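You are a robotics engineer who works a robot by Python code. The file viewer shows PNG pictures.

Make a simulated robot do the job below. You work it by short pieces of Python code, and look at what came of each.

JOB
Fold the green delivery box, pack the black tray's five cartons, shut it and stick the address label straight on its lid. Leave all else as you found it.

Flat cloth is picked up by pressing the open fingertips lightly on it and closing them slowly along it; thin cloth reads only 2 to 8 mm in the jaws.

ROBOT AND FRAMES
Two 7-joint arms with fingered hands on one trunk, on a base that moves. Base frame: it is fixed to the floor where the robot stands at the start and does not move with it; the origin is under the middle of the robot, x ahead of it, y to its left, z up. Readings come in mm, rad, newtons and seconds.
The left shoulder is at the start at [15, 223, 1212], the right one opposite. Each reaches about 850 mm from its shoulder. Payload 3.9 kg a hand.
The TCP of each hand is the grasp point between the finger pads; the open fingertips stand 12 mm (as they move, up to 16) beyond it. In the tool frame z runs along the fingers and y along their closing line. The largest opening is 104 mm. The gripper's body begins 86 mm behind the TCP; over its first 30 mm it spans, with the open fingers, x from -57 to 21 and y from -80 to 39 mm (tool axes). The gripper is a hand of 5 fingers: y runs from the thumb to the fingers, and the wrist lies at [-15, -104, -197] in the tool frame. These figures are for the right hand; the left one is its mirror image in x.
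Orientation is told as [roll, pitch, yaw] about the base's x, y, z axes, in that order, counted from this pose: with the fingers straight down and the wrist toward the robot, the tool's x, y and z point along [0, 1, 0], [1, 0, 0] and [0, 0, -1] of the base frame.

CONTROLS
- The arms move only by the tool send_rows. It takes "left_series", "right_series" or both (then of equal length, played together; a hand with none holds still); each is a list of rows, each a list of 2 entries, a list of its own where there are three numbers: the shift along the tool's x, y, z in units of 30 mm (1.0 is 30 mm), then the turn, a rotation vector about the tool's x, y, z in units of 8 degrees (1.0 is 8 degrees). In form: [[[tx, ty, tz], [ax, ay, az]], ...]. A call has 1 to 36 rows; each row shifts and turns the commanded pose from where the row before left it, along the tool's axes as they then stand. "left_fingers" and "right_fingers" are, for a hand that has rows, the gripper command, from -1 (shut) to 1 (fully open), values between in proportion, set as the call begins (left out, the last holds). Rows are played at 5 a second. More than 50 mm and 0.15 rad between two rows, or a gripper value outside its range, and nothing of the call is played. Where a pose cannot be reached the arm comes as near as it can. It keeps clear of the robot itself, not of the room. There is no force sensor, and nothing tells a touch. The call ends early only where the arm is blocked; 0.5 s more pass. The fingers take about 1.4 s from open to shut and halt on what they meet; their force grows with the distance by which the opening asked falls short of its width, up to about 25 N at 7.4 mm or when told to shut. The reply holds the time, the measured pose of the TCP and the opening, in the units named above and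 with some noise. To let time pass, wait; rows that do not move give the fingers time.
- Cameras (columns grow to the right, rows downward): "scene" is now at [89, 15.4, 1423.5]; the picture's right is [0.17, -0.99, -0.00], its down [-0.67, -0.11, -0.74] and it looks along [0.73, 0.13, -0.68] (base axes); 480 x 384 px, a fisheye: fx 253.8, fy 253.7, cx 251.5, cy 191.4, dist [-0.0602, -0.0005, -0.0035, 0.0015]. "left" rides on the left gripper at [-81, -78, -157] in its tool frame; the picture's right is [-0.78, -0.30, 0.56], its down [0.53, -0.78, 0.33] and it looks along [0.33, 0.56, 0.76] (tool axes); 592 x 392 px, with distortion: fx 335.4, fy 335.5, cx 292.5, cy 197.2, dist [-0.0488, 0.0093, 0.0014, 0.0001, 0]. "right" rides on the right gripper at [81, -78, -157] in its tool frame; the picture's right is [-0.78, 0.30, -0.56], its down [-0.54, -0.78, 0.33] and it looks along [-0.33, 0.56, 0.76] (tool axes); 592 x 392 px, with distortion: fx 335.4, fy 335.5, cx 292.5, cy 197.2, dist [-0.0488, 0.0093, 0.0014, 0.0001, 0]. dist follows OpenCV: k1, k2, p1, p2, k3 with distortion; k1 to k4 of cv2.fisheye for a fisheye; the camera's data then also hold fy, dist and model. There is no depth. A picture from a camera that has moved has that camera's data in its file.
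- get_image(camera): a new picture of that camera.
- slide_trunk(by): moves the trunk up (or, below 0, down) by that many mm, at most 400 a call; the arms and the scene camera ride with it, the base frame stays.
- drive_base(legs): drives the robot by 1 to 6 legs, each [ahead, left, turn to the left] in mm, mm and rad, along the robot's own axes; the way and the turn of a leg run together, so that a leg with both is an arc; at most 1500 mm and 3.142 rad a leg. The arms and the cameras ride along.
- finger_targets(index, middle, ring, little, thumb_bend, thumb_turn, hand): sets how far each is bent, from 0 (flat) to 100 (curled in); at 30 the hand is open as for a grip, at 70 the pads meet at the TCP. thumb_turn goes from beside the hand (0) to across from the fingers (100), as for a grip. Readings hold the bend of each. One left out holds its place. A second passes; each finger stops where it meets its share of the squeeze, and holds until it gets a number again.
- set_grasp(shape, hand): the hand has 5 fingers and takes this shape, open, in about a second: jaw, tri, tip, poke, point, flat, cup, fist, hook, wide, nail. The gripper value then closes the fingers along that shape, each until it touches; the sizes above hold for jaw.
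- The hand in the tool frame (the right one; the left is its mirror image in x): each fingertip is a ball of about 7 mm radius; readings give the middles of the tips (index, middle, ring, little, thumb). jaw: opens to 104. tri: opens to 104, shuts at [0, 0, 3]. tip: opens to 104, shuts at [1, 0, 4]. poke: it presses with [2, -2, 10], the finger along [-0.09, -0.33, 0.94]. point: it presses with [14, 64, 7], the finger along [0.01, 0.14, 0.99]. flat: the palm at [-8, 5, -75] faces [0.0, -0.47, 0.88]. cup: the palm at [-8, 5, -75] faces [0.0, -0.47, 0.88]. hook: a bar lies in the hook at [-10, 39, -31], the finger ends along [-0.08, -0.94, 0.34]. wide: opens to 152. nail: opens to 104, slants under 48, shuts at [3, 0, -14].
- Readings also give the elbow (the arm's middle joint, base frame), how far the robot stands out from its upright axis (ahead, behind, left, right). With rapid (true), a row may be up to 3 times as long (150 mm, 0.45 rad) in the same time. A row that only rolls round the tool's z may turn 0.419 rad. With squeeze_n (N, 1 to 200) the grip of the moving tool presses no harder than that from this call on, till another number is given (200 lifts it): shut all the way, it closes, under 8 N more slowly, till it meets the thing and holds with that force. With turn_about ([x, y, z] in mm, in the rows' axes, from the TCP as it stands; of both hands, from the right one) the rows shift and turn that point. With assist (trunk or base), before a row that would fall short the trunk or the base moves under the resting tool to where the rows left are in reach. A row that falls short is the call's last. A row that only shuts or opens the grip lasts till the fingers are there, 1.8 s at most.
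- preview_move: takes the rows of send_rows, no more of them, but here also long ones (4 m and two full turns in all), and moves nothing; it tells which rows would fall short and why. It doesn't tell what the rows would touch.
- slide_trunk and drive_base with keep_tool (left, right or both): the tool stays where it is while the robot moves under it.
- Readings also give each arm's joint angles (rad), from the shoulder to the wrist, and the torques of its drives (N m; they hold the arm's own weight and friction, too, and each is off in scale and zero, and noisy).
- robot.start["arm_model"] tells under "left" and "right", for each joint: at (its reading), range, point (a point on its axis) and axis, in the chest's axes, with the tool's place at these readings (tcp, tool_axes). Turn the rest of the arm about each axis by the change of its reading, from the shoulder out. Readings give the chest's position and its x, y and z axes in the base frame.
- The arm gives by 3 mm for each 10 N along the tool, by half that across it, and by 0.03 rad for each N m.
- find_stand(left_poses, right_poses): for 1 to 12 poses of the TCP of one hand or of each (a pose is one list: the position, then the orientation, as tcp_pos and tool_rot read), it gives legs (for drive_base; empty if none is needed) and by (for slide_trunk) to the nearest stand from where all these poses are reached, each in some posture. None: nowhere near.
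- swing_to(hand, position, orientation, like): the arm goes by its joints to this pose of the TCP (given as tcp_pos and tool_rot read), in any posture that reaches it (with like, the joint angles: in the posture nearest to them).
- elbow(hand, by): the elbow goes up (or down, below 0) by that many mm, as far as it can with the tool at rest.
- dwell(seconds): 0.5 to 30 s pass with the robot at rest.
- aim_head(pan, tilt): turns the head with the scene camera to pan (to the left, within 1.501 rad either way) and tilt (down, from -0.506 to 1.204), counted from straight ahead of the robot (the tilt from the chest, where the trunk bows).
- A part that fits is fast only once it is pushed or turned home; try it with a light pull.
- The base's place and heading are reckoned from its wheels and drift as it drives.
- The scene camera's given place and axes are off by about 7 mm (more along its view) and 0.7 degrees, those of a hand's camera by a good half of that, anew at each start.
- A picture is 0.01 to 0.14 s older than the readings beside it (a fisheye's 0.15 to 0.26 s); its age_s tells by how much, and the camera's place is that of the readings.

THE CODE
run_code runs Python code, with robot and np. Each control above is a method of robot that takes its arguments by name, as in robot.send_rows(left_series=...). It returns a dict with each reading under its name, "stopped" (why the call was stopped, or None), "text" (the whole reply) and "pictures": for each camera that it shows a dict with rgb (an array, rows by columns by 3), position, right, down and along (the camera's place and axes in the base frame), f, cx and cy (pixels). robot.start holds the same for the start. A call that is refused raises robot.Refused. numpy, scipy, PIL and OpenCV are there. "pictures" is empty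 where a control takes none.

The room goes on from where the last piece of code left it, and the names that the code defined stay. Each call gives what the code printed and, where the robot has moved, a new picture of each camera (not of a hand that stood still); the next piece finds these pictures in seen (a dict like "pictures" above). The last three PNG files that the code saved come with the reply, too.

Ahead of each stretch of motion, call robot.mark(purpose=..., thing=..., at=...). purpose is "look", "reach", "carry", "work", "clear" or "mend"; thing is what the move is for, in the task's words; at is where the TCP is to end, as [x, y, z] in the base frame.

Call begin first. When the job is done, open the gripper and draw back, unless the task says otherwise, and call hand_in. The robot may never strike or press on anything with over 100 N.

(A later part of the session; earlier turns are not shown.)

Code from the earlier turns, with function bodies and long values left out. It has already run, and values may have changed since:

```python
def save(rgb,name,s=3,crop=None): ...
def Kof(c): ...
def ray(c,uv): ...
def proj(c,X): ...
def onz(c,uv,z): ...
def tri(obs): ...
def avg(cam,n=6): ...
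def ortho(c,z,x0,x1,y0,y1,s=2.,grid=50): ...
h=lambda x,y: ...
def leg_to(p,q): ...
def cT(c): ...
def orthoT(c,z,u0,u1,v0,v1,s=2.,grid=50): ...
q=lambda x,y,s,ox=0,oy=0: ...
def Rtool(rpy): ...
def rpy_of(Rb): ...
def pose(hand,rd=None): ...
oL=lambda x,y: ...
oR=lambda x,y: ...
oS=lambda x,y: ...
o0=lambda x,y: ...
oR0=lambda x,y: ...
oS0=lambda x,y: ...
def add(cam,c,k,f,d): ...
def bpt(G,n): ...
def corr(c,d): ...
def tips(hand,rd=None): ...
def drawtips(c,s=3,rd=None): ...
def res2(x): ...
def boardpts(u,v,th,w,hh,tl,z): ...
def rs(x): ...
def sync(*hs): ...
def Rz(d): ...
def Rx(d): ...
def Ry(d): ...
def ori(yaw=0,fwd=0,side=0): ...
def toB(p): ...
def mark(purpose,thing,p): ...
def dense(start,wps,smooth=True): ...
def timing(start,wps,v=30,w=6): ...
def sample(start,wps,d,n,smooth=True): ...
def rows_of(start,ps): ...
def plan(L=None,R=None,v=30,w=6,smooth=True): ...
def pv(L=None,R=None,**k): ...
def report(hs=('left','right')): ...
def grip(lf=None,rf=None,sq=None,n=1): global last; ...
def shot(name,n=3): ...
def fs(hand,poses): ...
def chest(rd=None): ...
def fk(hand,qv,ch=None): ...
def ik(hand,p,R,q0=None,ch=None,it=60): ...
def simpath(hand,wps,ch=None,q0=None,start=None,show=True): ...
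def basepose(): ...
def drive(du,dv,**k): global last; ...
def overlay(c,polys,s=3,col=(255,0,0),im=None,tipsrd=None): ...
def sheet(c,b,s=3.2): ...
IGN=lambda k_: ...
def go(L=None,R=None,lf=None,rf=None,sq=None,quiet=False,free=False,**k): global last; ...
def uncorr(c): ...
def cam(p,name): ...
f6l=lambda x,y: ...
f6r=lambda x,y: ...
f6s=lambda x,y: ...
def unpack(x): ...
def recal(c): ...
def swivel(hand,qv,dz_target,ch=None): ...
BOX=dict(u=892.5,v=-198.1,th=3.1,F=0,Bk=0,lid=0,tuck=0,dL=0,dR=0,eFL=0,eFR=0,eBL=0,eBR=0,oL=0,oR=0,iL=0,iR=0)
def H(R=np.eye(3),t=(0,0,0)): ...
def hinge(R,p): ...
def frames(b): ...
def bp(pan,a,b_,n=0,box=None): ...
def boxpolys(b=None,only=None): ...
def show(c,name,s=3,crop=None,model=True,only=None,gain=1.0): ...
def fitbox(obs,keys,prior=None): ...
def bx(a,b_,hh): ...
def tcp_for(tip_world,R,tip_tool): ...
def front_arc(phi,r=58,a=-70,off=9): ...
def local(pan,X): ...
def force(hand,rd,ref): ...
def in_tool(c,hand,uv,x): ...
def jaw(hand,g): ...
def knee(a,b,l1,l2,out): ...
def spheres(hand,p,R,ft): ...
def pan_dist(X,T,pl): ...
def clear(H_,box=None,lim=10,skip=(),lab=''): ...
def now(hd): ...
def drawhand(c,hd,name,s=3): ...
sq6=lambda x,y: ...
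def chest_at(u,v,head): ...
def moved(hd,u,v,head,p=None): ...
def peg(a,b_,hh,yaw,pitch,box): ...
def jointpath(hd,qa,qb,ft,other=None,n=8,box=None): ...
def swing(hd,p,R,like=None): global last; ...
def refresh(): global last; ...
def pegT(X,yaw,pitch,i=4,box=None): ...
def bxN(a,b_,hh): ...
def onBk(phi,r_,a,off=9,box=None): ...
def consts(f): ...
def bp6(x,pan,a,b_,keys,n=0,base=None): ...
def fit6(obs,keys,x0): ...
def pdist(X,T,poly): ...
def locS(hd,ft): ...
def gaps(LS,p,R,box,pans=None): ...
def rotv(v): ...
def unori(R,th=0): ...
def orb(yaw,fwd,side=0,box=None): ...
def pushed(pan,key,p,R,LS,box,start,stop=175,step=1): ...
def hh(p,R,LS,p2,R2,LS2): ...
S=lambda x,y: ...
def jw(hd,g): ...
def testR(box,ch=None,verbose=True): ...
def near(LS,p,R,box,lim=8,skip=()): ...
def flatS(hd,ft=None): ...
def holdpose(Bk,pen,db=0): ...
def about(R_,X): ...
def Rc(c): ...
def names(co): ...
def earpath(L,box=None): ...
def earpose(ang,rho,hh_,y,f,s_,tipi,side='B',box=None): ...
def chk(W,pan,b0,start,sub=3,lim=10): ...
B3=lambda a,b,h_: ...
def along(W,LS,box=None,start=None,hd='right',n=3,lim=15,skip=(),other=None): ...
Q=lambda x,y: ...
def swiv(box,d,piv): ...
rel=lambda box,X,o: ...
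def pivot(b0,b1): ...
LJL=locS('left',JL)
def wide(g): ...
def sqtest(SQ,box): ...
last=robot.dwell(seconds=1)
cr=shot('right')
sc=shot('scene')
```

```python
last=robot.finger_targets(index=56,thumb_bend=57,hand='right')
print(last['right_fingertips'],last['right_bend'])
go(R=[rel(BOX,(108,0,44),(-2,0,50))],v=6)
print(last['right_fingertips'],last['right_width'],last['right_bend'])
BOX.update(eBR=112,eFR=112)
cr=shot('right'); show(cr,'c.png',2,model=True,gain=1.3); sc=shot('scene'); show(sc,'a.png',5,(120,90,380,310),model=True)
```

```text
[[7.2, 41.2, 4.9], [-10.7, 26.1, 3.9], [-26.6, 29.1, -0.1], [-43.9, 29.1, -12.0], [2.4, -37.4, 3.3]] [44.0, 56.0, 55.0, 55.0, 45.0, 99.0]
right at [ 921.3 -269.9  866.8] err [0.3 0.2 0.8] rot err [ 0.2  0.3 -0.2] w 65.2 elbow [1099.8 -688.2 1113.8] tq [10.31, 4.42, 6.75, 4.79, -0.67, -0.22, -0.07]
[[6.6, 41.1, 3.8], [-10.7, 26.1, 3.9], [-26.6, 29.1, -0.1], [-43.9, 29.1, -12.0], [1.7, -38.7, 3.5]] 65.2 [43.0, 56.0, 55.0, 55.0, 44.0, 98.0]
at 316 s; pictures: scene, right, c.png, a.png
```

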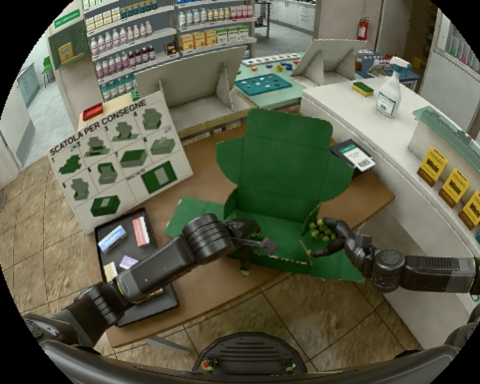

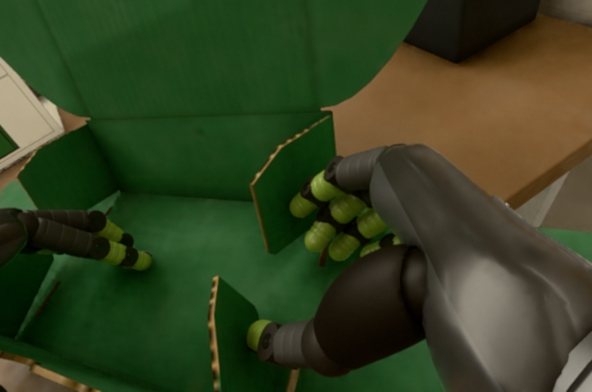

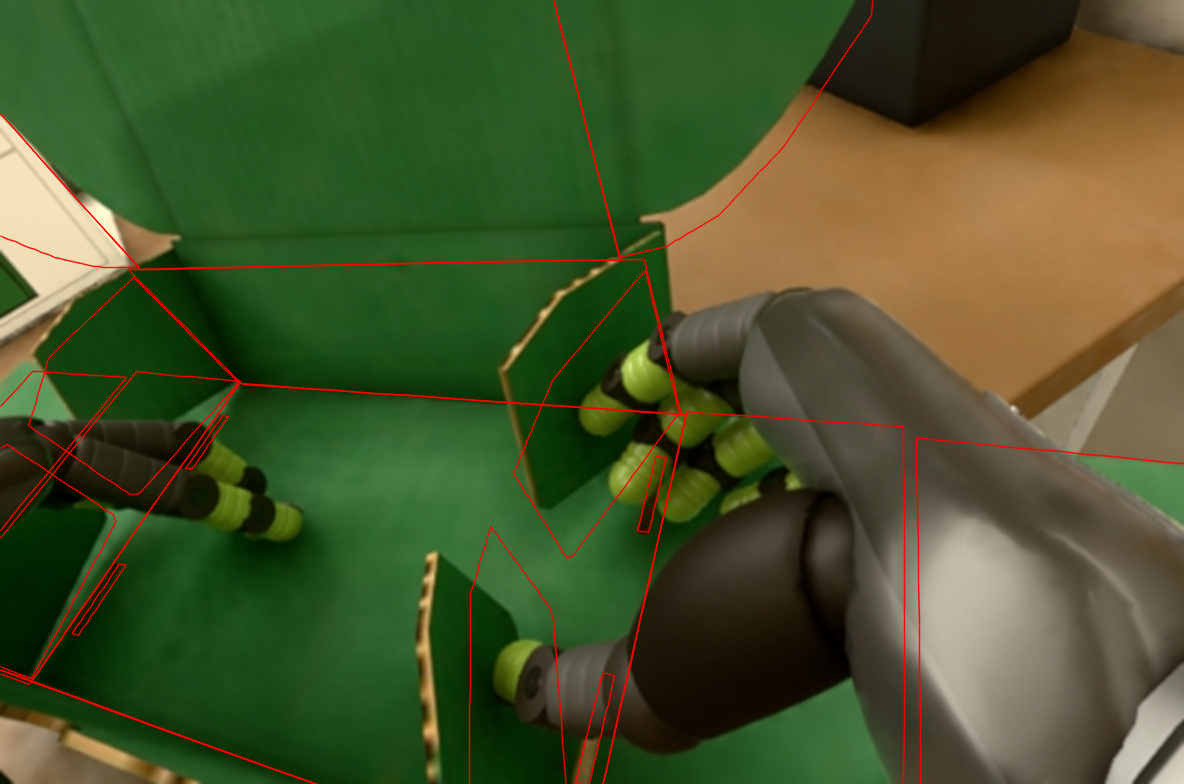

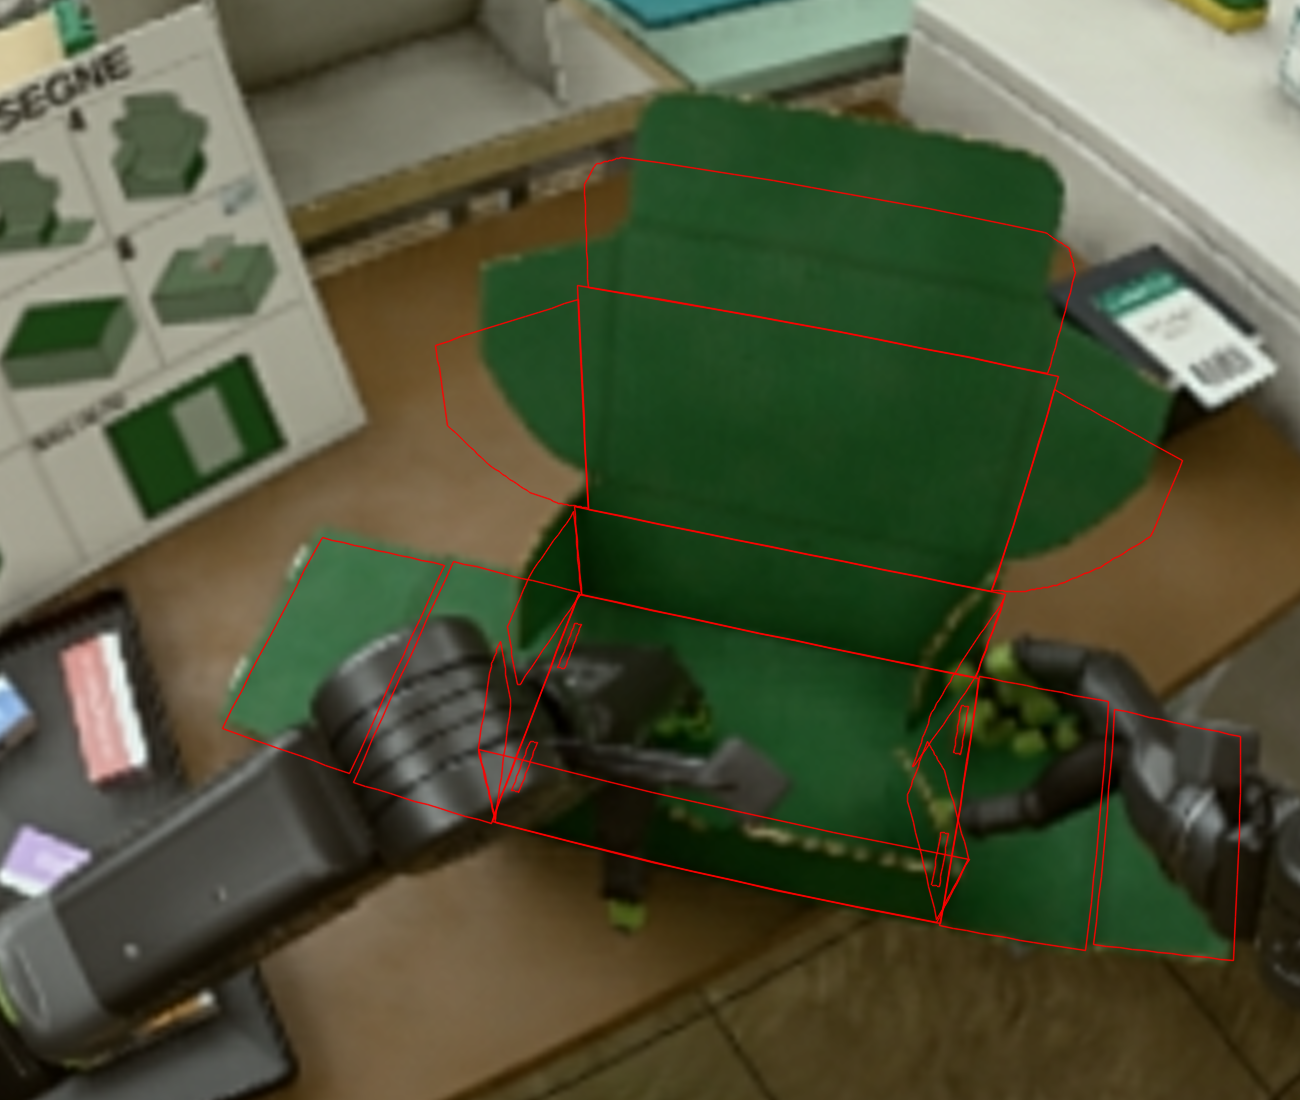

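```python
obs=[(cr,'Bk',114.5,155,Q(663,225)),(cr,'Bk',-114.5,155,Q(172,238)),(cr,'eBR',186.5,136.5,Q(503,371)),(cr,'eBR',186.5,81,Q(540,505)),(cr,'eFR',186.5,-136.5,Q(432,553)),(cr,'eFR',186.5,-81,Q(510,610)),(sc,'F',114.5,-152,S(960,875))]
fitbox(obs,['Bk','F','eBR','eFR'])
tR=np.array(last['right_fingertips']); LS=locS('right',tR); p0,R0=pose('right')
print(gaps(LS,p0,R0,BOX,['eBR','eFR','base','oR','iR']))
cI=local('eBR',p0+R0@tR[0]); cT=local('eFR',p0+R0@tR[4]); print(cI,cT)
b1=dict(BOX,Bk=89,eBR=113); XI=bp('eBR',*cI,b1); print(local('base',XI),local('base',p0+R0@tR[0]))
for yw,sd in((2,50),(6,50),(6,44),(10,44)):
    R_=orb(yw,0,sd); p=tcp_for(XI,R_,tR[0]); print(yw,sd,local('base',p).round(),pushed('eFR','eFR',p,R_,LS,b1,80),gaps(LS,p,R_,b1,['eBR','base','oR','iR']))
```

```text
{'Bk': 73.4, 'F': 83.0, 'eBR': 117.3, 'eFR': 120.3} res [-0.8 -3.3 -2.3  0.6 -0.6 -1.5 -0.2  2.4 -0.5 -0.6  0.4  0.1  1.1  0.5]
{'eBR': (2.8, 'Itip', -11), 'eFR': (3.2, 'Ttip', -11), 'base': (18.4, 'Rtip', 24), 'oR': (10.9, 'Ltip', 19), 'iR': (37.0, 'Lp', 39)}
[161.2 111.6 -10.6] [ 157.4 -115.   -11.5]
[106.   29.4  36.5] [102.5  41.7  47.4]
2 50 [115. -11.  34.] (111, 'Ttip', [143, -106, -8]) {'eBR': (2.8, 'Itip', -11), 'base': (11.8, 'Rtip', 14), 'oR': (0.1, 'Ltip', 8), 'iR': (26.3, 'Lp', 28)}
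6 50 [117. -11.  34.] (100, 'Ttip', [144, -105, -8]) {'eBR': (2.8, 'Itip', -11), 'base': (12.4, 'Rtip', 14), 'oR': (0.1, 'Ltip', 8), 'iR': (26.5, 'Lp', 31)}
6 44 [118. -11.  35.] (100, 'Ttip', [144, -106, -8]) {'eBR': (2.8, 'Itip', -11), 'base': (15.8, 'Rtip', 16), 'oR': (4.9, 'Ltip', 13), 'iR': (31.5, 'Ld', 31)}
10 44 [120. -10.  35.] (89, 'Ttip', [146, -106, -8]) {'eBR': (2.8, 'Itip', -11), 'base': (16.3, 'Rtip', 16), 'oR': (4.9, 'Ltip', 13), 'iR': (31.7, 'Ld', 28)}
at 316 s; pictures: none, as the robot has not moved
```

```python
R_=orb(1,0,45); p=tcp_for(XI,R_,tR[0]); print(local('base',p).round())
go(R=[(p,R_)],v=4,w=2)
BOX.update(Bk=89,eBR=113,eFR=117)
cr=shot('right'); show(cr,'c.png',2,model=True,gain=1.3); sc=shot('scene'); show(sc,'a.png',5,(120,90,380,310),model=True)
```

```text
[114. -12.  34.]
right at [ 915.8 -282.7  855.9] err [-1.4 -0.1 -0.6] rot err [-0.1  0.2 -0.4] w 55.5 elbow [1106.  -676.6 1129.5] tq [11.75, 4.21, 6.77, 4.95, -0.62, -0.29, -0.06]
Traceback (most recent call last):
  File "code181", line 5, in <module>
    cr=shot('right'); show(cr,'c.png',2,model=True,gain=1.3); sc=shot('scene'); show(sc,'a.png',5,(120,90,380,310),model=True)
  File "code16", line 80, in shot
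    c=cam(avg(name,n),name); c['rd']={k:v for k,v in last.items() if k not in('pictures','text')}; LOG.append(c); return c
  File "code27", line 7, in cam
    raw=cT(p); d=corr(raw,CAL[name]); d['name']=name; d['raw']=raw; return d
TypeError: 'numpy.ndarray' object is not callable
at 320 s; pictures: scene, right
```

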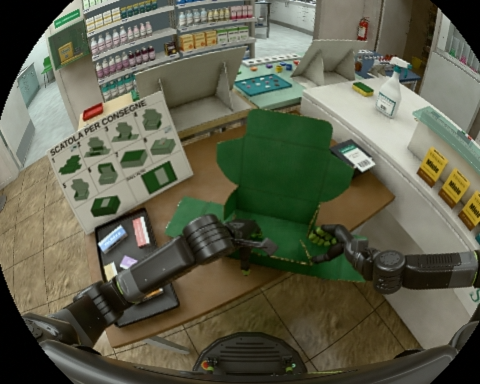

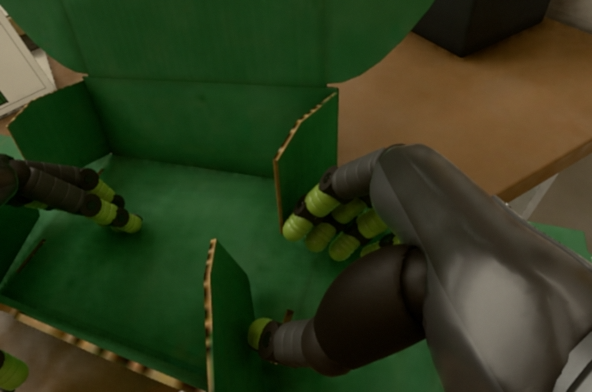

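```python
import linecache,re
srcs={k:''.join(v[2]) for k,v in linecache.cache.items() if k.startswith('code') and len(v)>2}
print(len(srcs))
for k,s_ in srcs.items():
    m=re.search(r'^def cT\(.*?(?=^\S)',s_,re.S|re.M)
    if m: print(k,m.group(0)); cT_src=m.group(0)
    m=re.search(r'^cT ?=.*$',s_,re.M)
    if m: print(k,m.group(0))
```

```text
183
code9 def cT(c):
    d=dict(c); d['position']=RB@np.array(c['position'],float)
    for k in('right','down','along'): d[k]=RB@np.array(c[k],float)
    return d
at 320 s; pictures: none, as the robot has not moved
```

```python
exec(cT_src)
defs={}
for k,s_ in srcs.items():
    for m in re.finditer(r'^def (\w+)\(|^(\w+) ?= ?lambda',s_,re.M): defs.setdefault(m.group(1) or m.group(2),[]).append(int(k[4:]))
print('not callable:',[n for n in defs if not callable(globals().get(n))])
print('redefined lately:',{n:v for n,v in defs.items() if len(v)>1 and max(v)>140})
print(sorted(defs))
cr=shot('right'); sc=shot('scene'); BOX.update(Bk=73,eBR=104)
show(cr,'c.png',2,model=True,gain=1.3); show(sc,'a.png',5,(120,90,380,310),model=True); print(last['right_fingertips'],last['right_bend'])
```

```text
not callable: ['sc', 'res']
redefined lately: {'along': [6, 150], 'Q': [152, 153], 'wide': [160, 171]}
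['B3', 'H', 'IGN', 'Kof', 'Q', 'Rc', 'Rtool', 'Rx', 'Ry', 'Rz', 'S', 'about', 'add', 'along', 'avg', 'basepose', 'boardpts', 'boxpolys', 'bp', 'bp6', 'bpt', 'bx', 'bxN', 'cT', 'cam', 'chest', 'chest_at', 'chk', 'clear', 'consts', 'corr', 'dense', 'drawhand', 'drawtips', 'drive', 'earpath', 'earpose', 'f6l', 'fit6', 'fitbox', 'fk', 'flatS', 'force', 'frames', 'front_arc', 'fs', 'gaps', 'go', 'grip', 'h', 'hh', 'hinge', 'holdpose', 'ik', 'in_tool', 'jaw', 'jointpath', 'jw', 'knee', 'leg_to', 'locS', 'local', 'mark', 'moved', 'names', 'near', 'now', 'o0', 'oL', 'oR', 'oR0', 'oS', 'onBk', 'onz', 'orb', 'ori', 'ortho', 'orthoT', 'overlay', 'pan_dist', 'pdist', 'peg', 'pegT', 'pivot', 'plan', 'pose', 'proj', 'pushed', 'pv', 'q', 'ray', 'recal', 'refresh', 'rel', 'report', 'res', 'res2', 'rotv', 'rows_of', 'rpy_of', 'rs', 'sample', 'save', 'sc', 'sheet', 'shot', 'show', 'simpath', 'spheres', 'sq6', 'sqtest', 'swing', 'swiv', 'swivel', 'sync', 'tcp_for', 'testR', 'timing', 'tips', 'toB', 'tri', 'uncorr', 'unori', 'unpack', 'wide']
[[7.1, 33.3, 4.1], [-10.7, 26.1, 3.9], [-26.6, 29.1, -0.1], [-43.9, 29.1, -12.0], [1.7, -36.7, 3.8]] [50.0, 56.0, 55.0, 55.0, 45.0, 98.0]
at 322 s; pictures: c.png, a.png
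```

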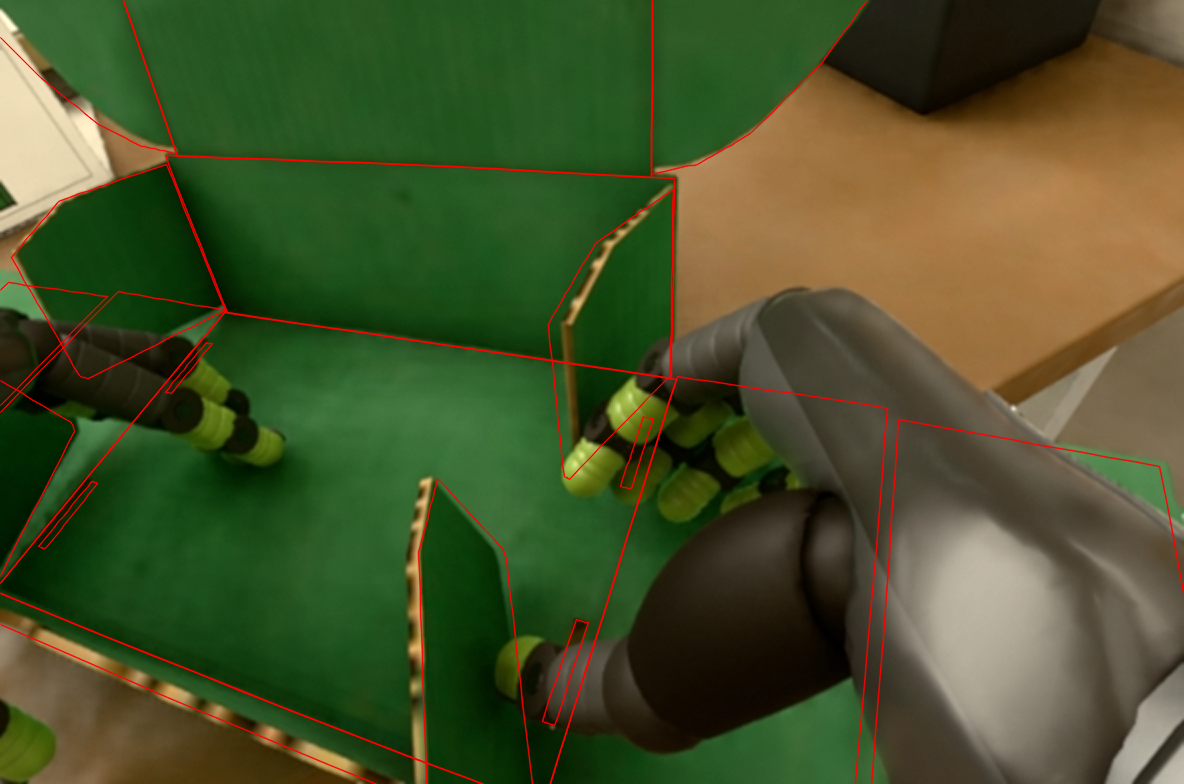

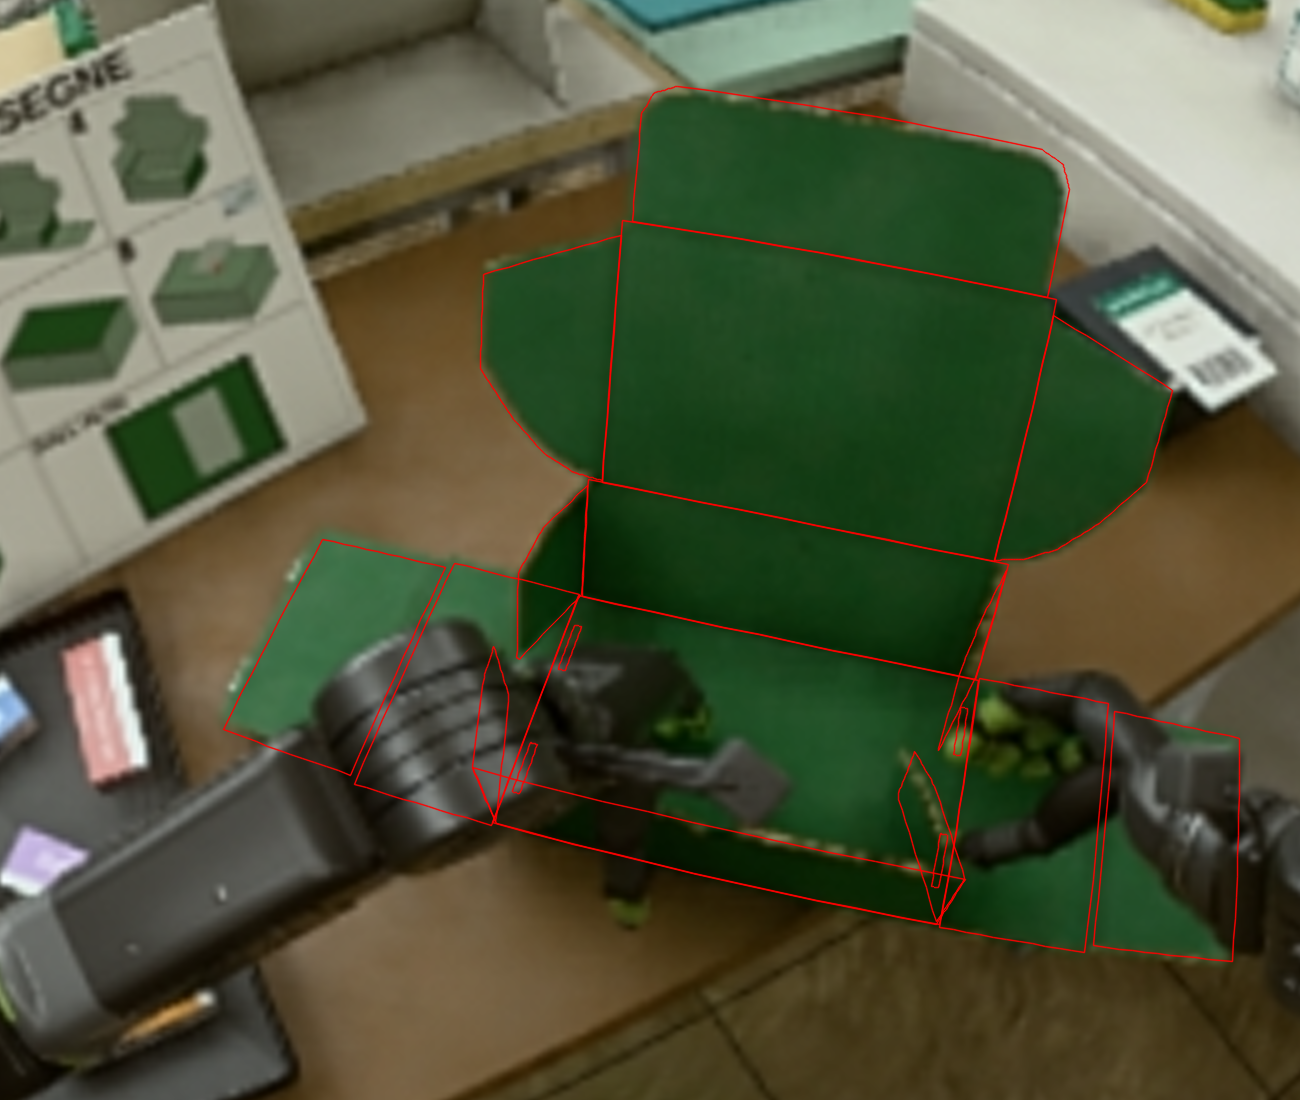

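```python
last=robot.dwell(seconds=8)
print(last['right_fingertips'],last['right_bend'])
W=[rel(BOX,(132,-12,38),(2,0,46)),rel(BOX,(162,-6,46),(4,0,48))]
mark('clear','both right ears of the green delivery box',W[-1][0])
go(R=W,v=10)
BOX.update(Bk=77,eBR=78,eFR=84,F=85)
cr=shot('right'); sc=shot('scene')
show(cr,'c.png',2,model=True,gain=1.3); show(sc,'a.png',5,(120,90,380,310),model=True); print(last['right_fingertips'],last['right_bend'])
```

```text
[[5.3, 18.0, 2.5], [-10.7, 26.1, 3.9], [-26.6, 29.1, -0.1], [-43.9, 29.1, -12.0], [1.7, -36.7, 3.8]] [63.0, 56.0, 55.0, 55.0, 46.0, 99.0]
right at [ 954.1 -312.1  866.7] err [-1.   0.2 -1.3] rot err [ 0.2  0.4 -0. ] w 37.1 elbow [1098.3 -726.5 1158. ] tq [9.98, 5.38, 6.9, 3.4, -0.36, 0.09, -0.1]
[[6.3, 18.6, 1.7], [-10.7, 26.1, 3.9], [-26.6, 29.1, -0.1], [-43.9, 29.1, -12.0], [3.1, -32.8, 4.4]] [62.0, 56.0, 55.0, 55.0, 54.0, 98.0]
at 335 s; pictures: scene, right, c.png, a.png
```

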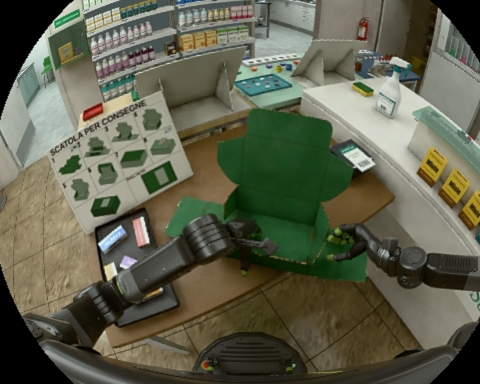

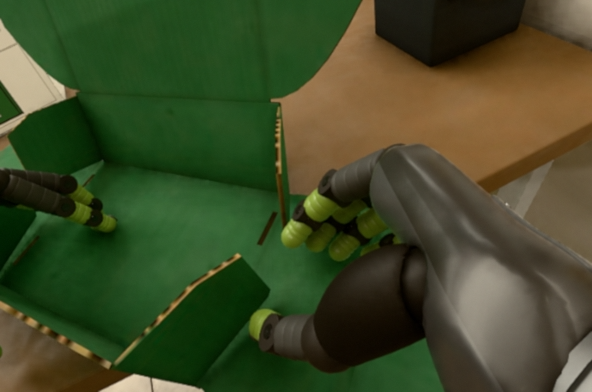

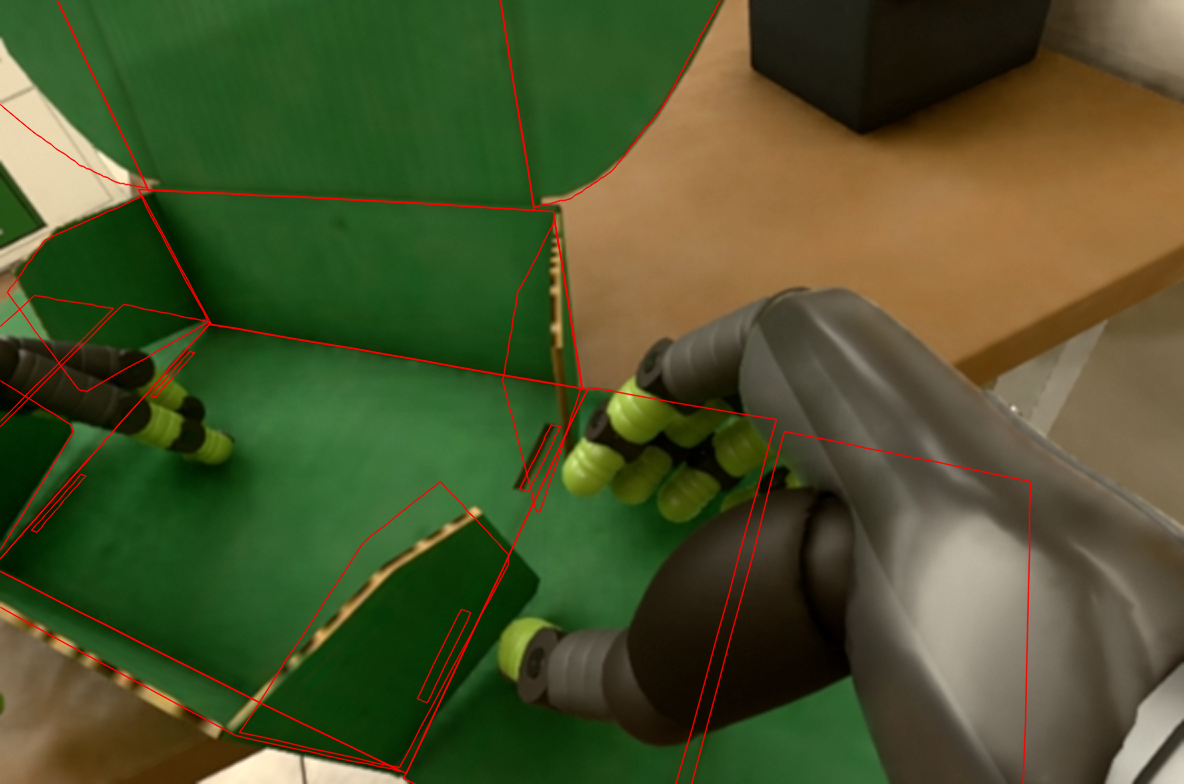

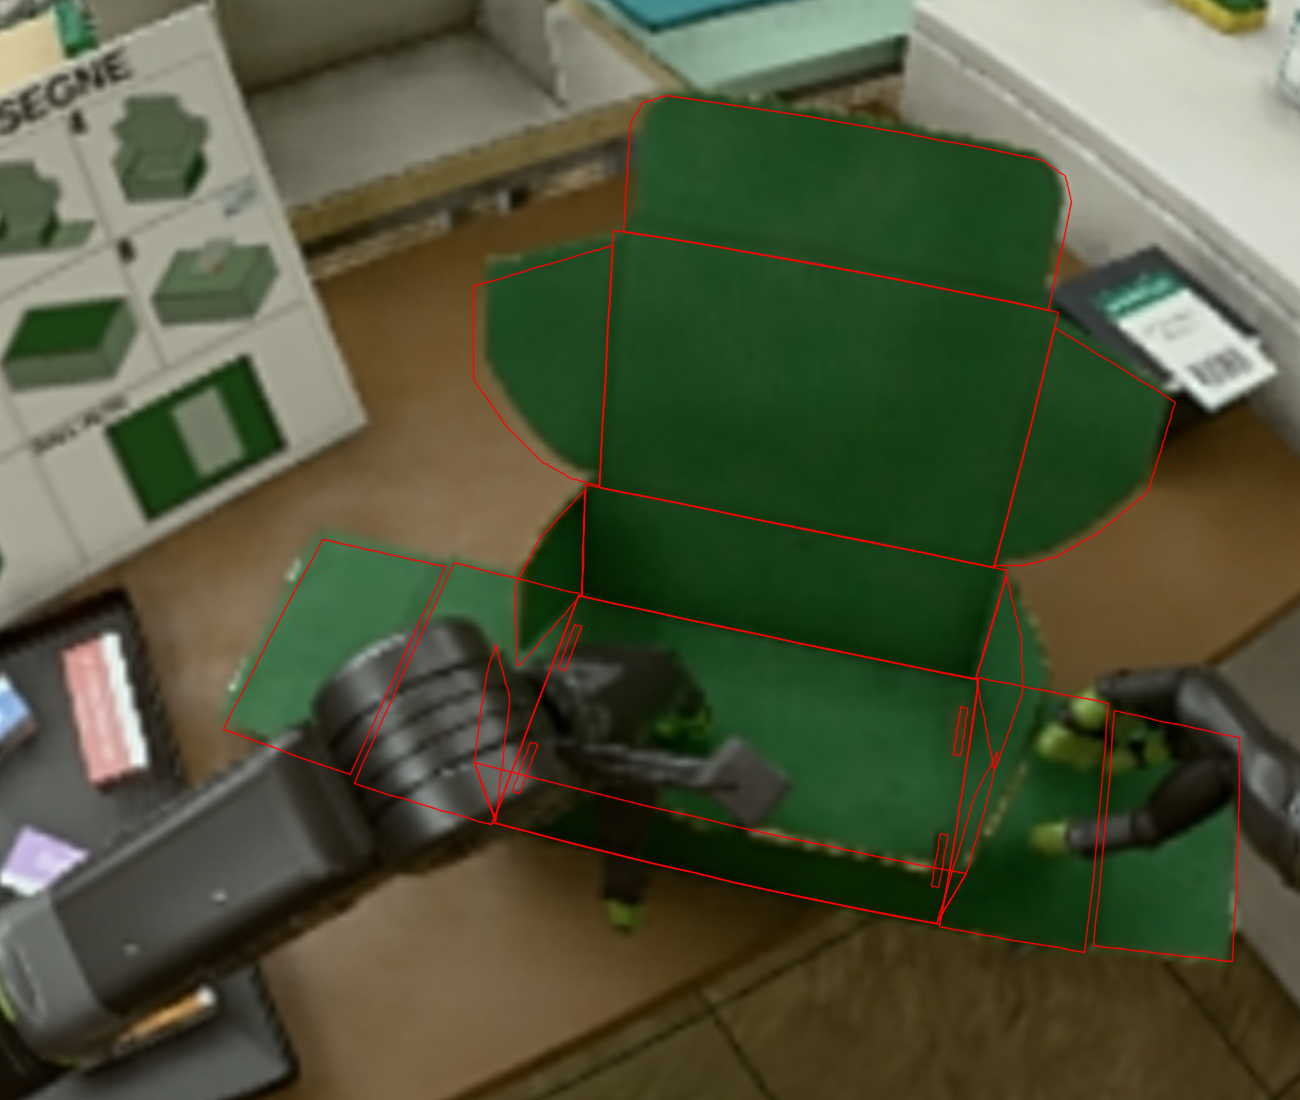

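```python
obs=[(cr,'Bk',114.5,155,Q(561,207)),(cr,'Bk',-114.5,155,Q(150,183)),(cr,'eBR',186.5,136.5,Q(557,345)),(cr,'eFR',186.5,-136.5,Q(478,511)),(cr,'eFR',186.5,-81,Q(540,582)),(cr,'F',114.5,-152,Q(220,733))]
fitbox(obs,['Bk','F','eBR','eFR'])
def tipS(y):
    t=np.array([[3,y,4],[-11,5,-45],[-27,5,-45],[-42,5,-45],[1,-y,3.]]); return t,locS('right',t)
b1=dict(BOX,F=85,Bk=76)
for X,y in(((160,0,26),27),((120,0,24),27),((96,0,24),27),((84,1,24),36),((74,2,24),44),((68,2,24),48),((64,2,24),50)):
    t,LS=tipS(y); p,R_=rel(BOX,X,(0,0,45))
    print(X,y,pushed('eBR','eBR',p,R_,LS,b1,60),pushed('eFR','eFR',p,R_,LS,b1,60),near(LS,p,R_,b1,12,skip=('eBR','eFR')),hh(p,R_,LS,*pose('left'),LJL))
```

```text
{'Bk': 71.4, 'F': 84.0, 'eBR': 66.9, 'eFR': 71.0} res [ 1.  -2.2  1.   0.2  0.1  1.2  1.4 -1.6  2.3 -3.2  6.   4.3]
(160, 0, 26) 27 (60, None, None) (60, None, None) {} (149, 'cam', 'cam')
(120, 0, 24) 27 (98, 'Itip', [167, 87, -7]) (97, 'Ttip', [165, -94, -8]) {} (110, 'cam', 'cam')
(96, 0, 24) 27 (122, 'Itip', [172, 87, -7]) (122, 'Ttip', [169, -94, -8]) {} (88, 'cam', 'cam')
(84, 1, 24) 36 (138, 'Itip', [170, 89, -8]) (137, 'Ttip', [168, -95, -8]) {} (77, 'cam', 'cam')
(74, 2, 24) 44 (151, 'Itip', [171, 91, -7]) (149, 'Ttip', [170, -96, -7]) {} (68, 'cam', 'cam')
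(68, 2, 24) 48 (157, 'Itip', [174, 92, -7]) (156, 'Ttip', [173, -96, -8]) {} (62, 'cam', 'cam')
(64, 2, 24) 50 (160, 'Itip', [177, 93, -7]) (159, 'Ttip', [175, -96, -8]) {} (59, 'cam', 'cam')
at 335 s; pictures: none, as the robot has not moved
```

```python
mark('work','both right ears of the green delivery box',bx(64,2,26))
last=robot.set_grasp(shape='tip',hand='right'); print(last['right_fingertips'],last['right_width'])
go(R=[rel(BOX,(166,3,34),(0,8,45))],v=3,w=2.5,rf=-0.2)
print(last['right_fingertips'],last['right_width'],last['right_bend'])
cr=shot('right'); show(cr,'c.png',2,model=True,gain=1.3)
```

```text
[[1.2, 52.8, 4.2], [-8.8, -3.2, -45.0], [-24.7, -7.7, -49.7], [-36.0, -8.5, -57.5], [0.0, -58.0, 1.6]] 94.6
right at [ 963.1 -308.1  855.6] err [-1.3  0.7 -0.4] rot err [ 0.2  0.  -0.2] w 42.3 elbow [1099.7 -721.8 1140.7] tq [9.19, 5.87, 6.96, 3.29, -0.64, 0.15, -0.07]
[[0.4, 28.4, 3.7], [-9.0, -3.6, -46.5], [-24.6, -8.1, -55.4], [-36.5, -8.4, -60.5], [0.6, -29.6, 3.1]] 42.3 [54.0, 93.0, 95.0, 96.0, 54.0, 100.0]
at 339 s; pictures: scene, right, c.png
```

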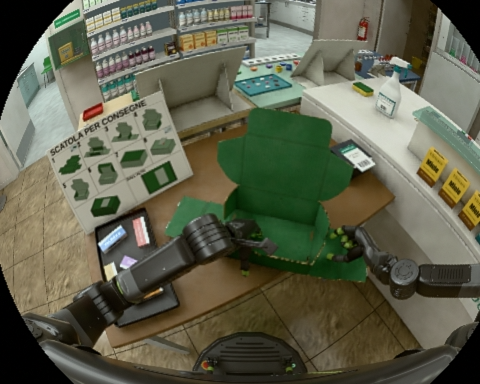

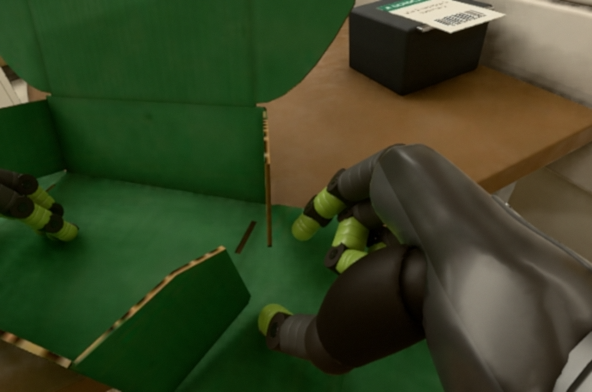

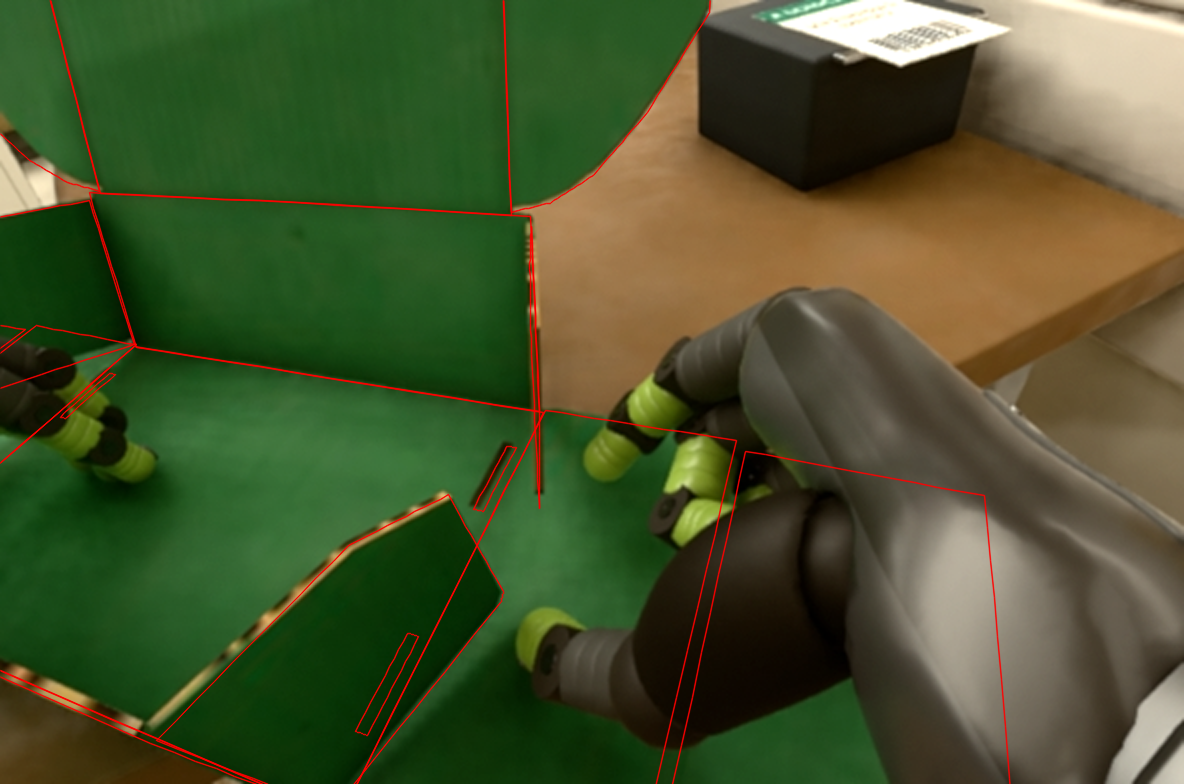

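```python
go(R=[rel(BOX,(94,4,32),(0,8,45))],v=14)
print(last['right_fingertips'],last['right_width'],last['right_bend'])
BOX.update(eBR=122,eFR=124,Bk=70)
cr=shot('right'); show(cr,'c.png',2,model=True,gain=1.3)
```

```text
right at [ 913.1 -259.5  854. ] err [-0.8 -2.1  0. ] rot err [ 0.2  0.  -0.2] w 38.4 elbow [1100.2 -662.8 1105.5] tq [11.42, 4.84, 7.18, 4.59, -1.05, -0.09, 0.06]
[[-0.4, 27.2, 5.0], [-9.0, -3.6, -46.5], [-24.6, -8.1, -55.4], [-36.5, -8.4, -60.5], [-1.5, -28.7, 2.9]] 38.4 [53.0, 93.0, 95.0, 96.0, 54.0, 100.0]
at 343 s; pictures: scene, right, c.png
```

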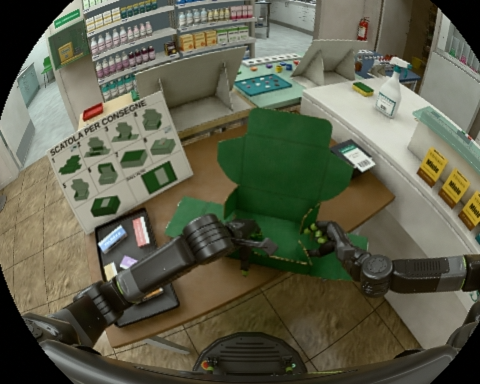

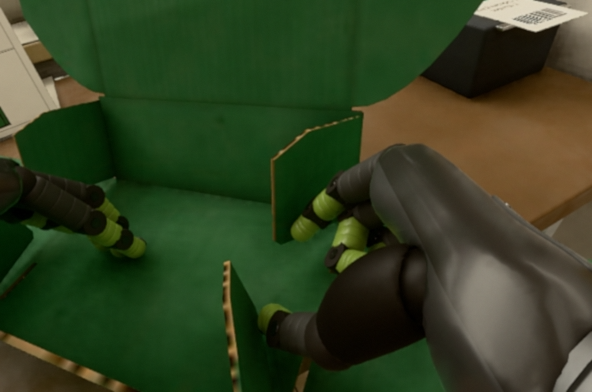

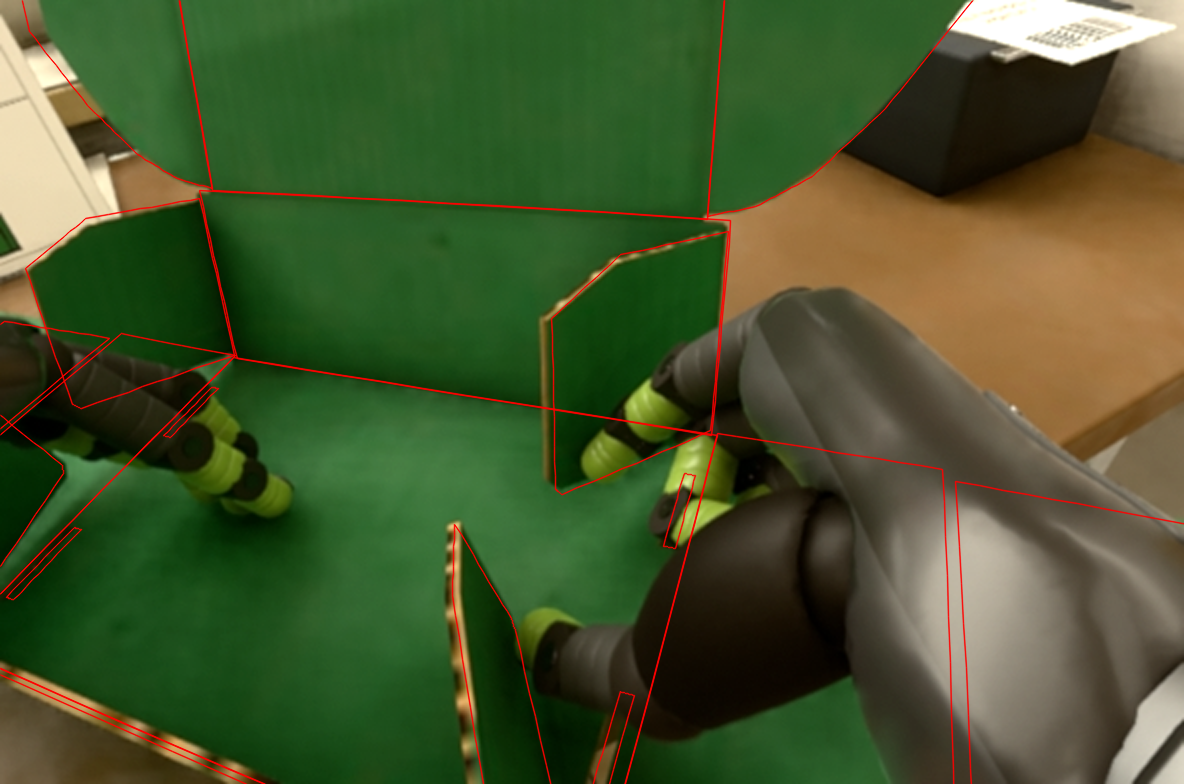

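```python
go(R=[rel(BOX,(78,4,31),(0,8,45))],v=8,rf=.2,quiet=True)
go(R=[rel(BOX,(67,4,30),(0,8,45))],v=6,rf=.65)
print(last['right_fingertips'],last['right_width'],last['right_bend'])
BOX.update(eBR=152,eFR=155,Bk=66)
cr=shot('right'); show(cr,'c.png',2,model=True,gain=1.3); sc=shot('scene'); show(sc,'a.png',5,(120,90,380,310),model=True)
```

```text
right at [ 893.1 -239.6  850.6] err [-1.6 -1.2 -1.4] rot err [ 0.2  0.  -0.2] w 85.0 elbow [1096.9 -637.6 1091. ] tq [12.06, 3.55, 6.61, 4.17, -0.97, -0.09, -0.02]
[[0.3, 47.0, 3.2], [-9.0, -5.0, -48.8], [-25.1, -7.3, -56.3], [-36.4, -8.4, -61.9], [0.2, -48.6, 3.7]] 85.0 [38.0, 94.0, 96.0, 96.0, 41.0, 99.0]
at 350 s; pictures: scene, right, c.png, a.png
```

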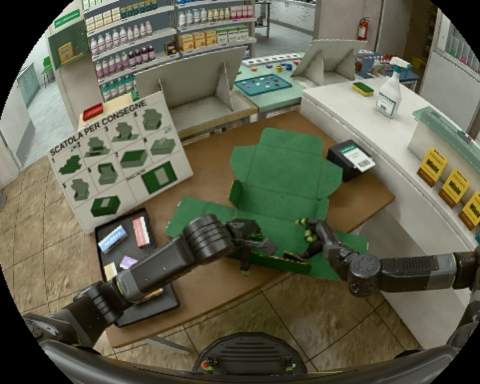

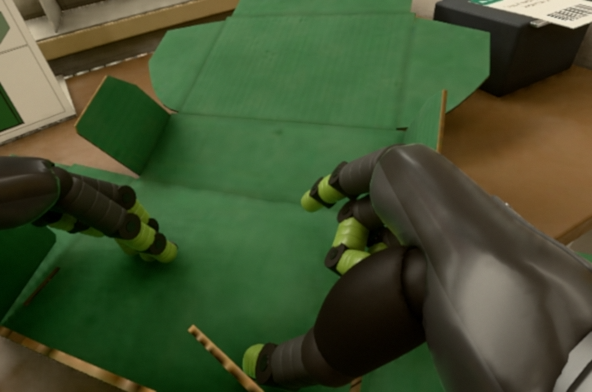

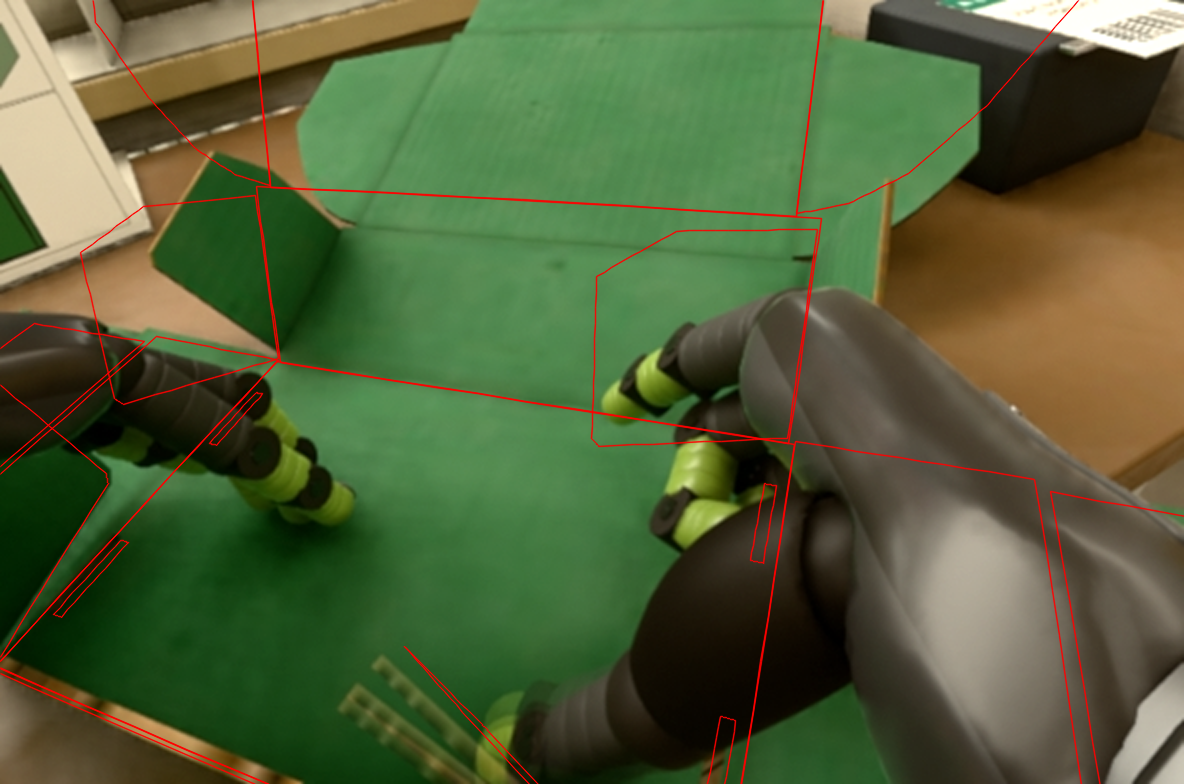

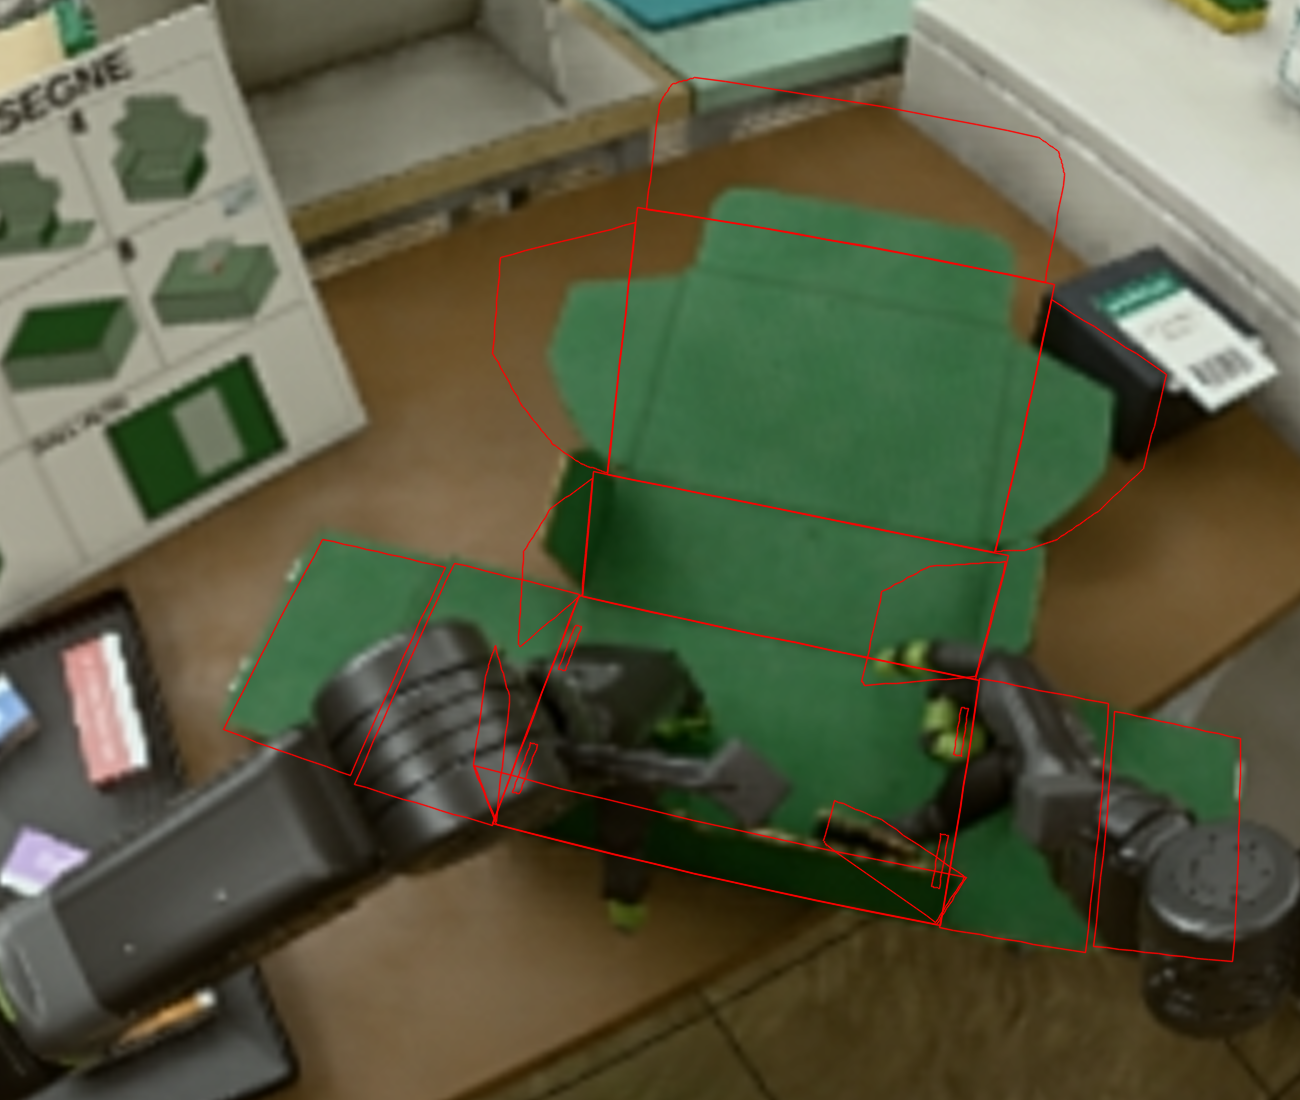

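```python
cr=shot('right'); sc=shot('scene'); cl=shot('left')
BOX.update(Bk=22,eBR=75,eFR=165)
obs=[(cr,'Bk',114.5,155,Q(812,258)),(cr,'Bk',-114.5,155,Q(342,229)),(cr,'eBR',186.5,136.5,Q(889,181)),(cr,'eBL',-186.5,81,Q(152,258)),(cr,'dR',174,270.4,Q(980,65)),(sc,'tuck',-86,374,S(738,188)),(cr,'lid',-106.8,303,Q(452,37))]
fitbox(obs,['Bk','lid','eBR','eBL','tuck'])
show(cr,'c.png',2,model=True,gain=1.2); show(sc,'a.png',5,(120,90,380,310),model=True); show(cl,'b.png',2,model=True,gain=1.2)
t=np.array([[0.3,52,3.2],[-9.0,-5.0,-48.8],[-25.1,-7.3,-56.3],[-36.4,-8.4,-61.9],[0.2,-52,3.7]])
print(near(locS('right',t),*pose('right'),BOX,25))
```

```text
{'Bk': 21.3, 'lid': -1.1, 'eBR': 75.5, 'eBL': 82.2, 'tuck': -4.6} res [ 1.6  2.4  1.4 -1.5  0.1 -0.3  0.   2.   0.3  2.2  1.1 -0.   1.7 -2.8]
{'base': (10.5, 'Ttip'), 'F': (20.4, 'Ttip'), 'eBR': (16.7, 'Rp'), 'eFR': (6.3, 'Ttip'), 'oR': (22.8, 'Lp'), 'table': (13, 'Ttip')}
at 350 s; pictures: c.png, a.png, b.png
```

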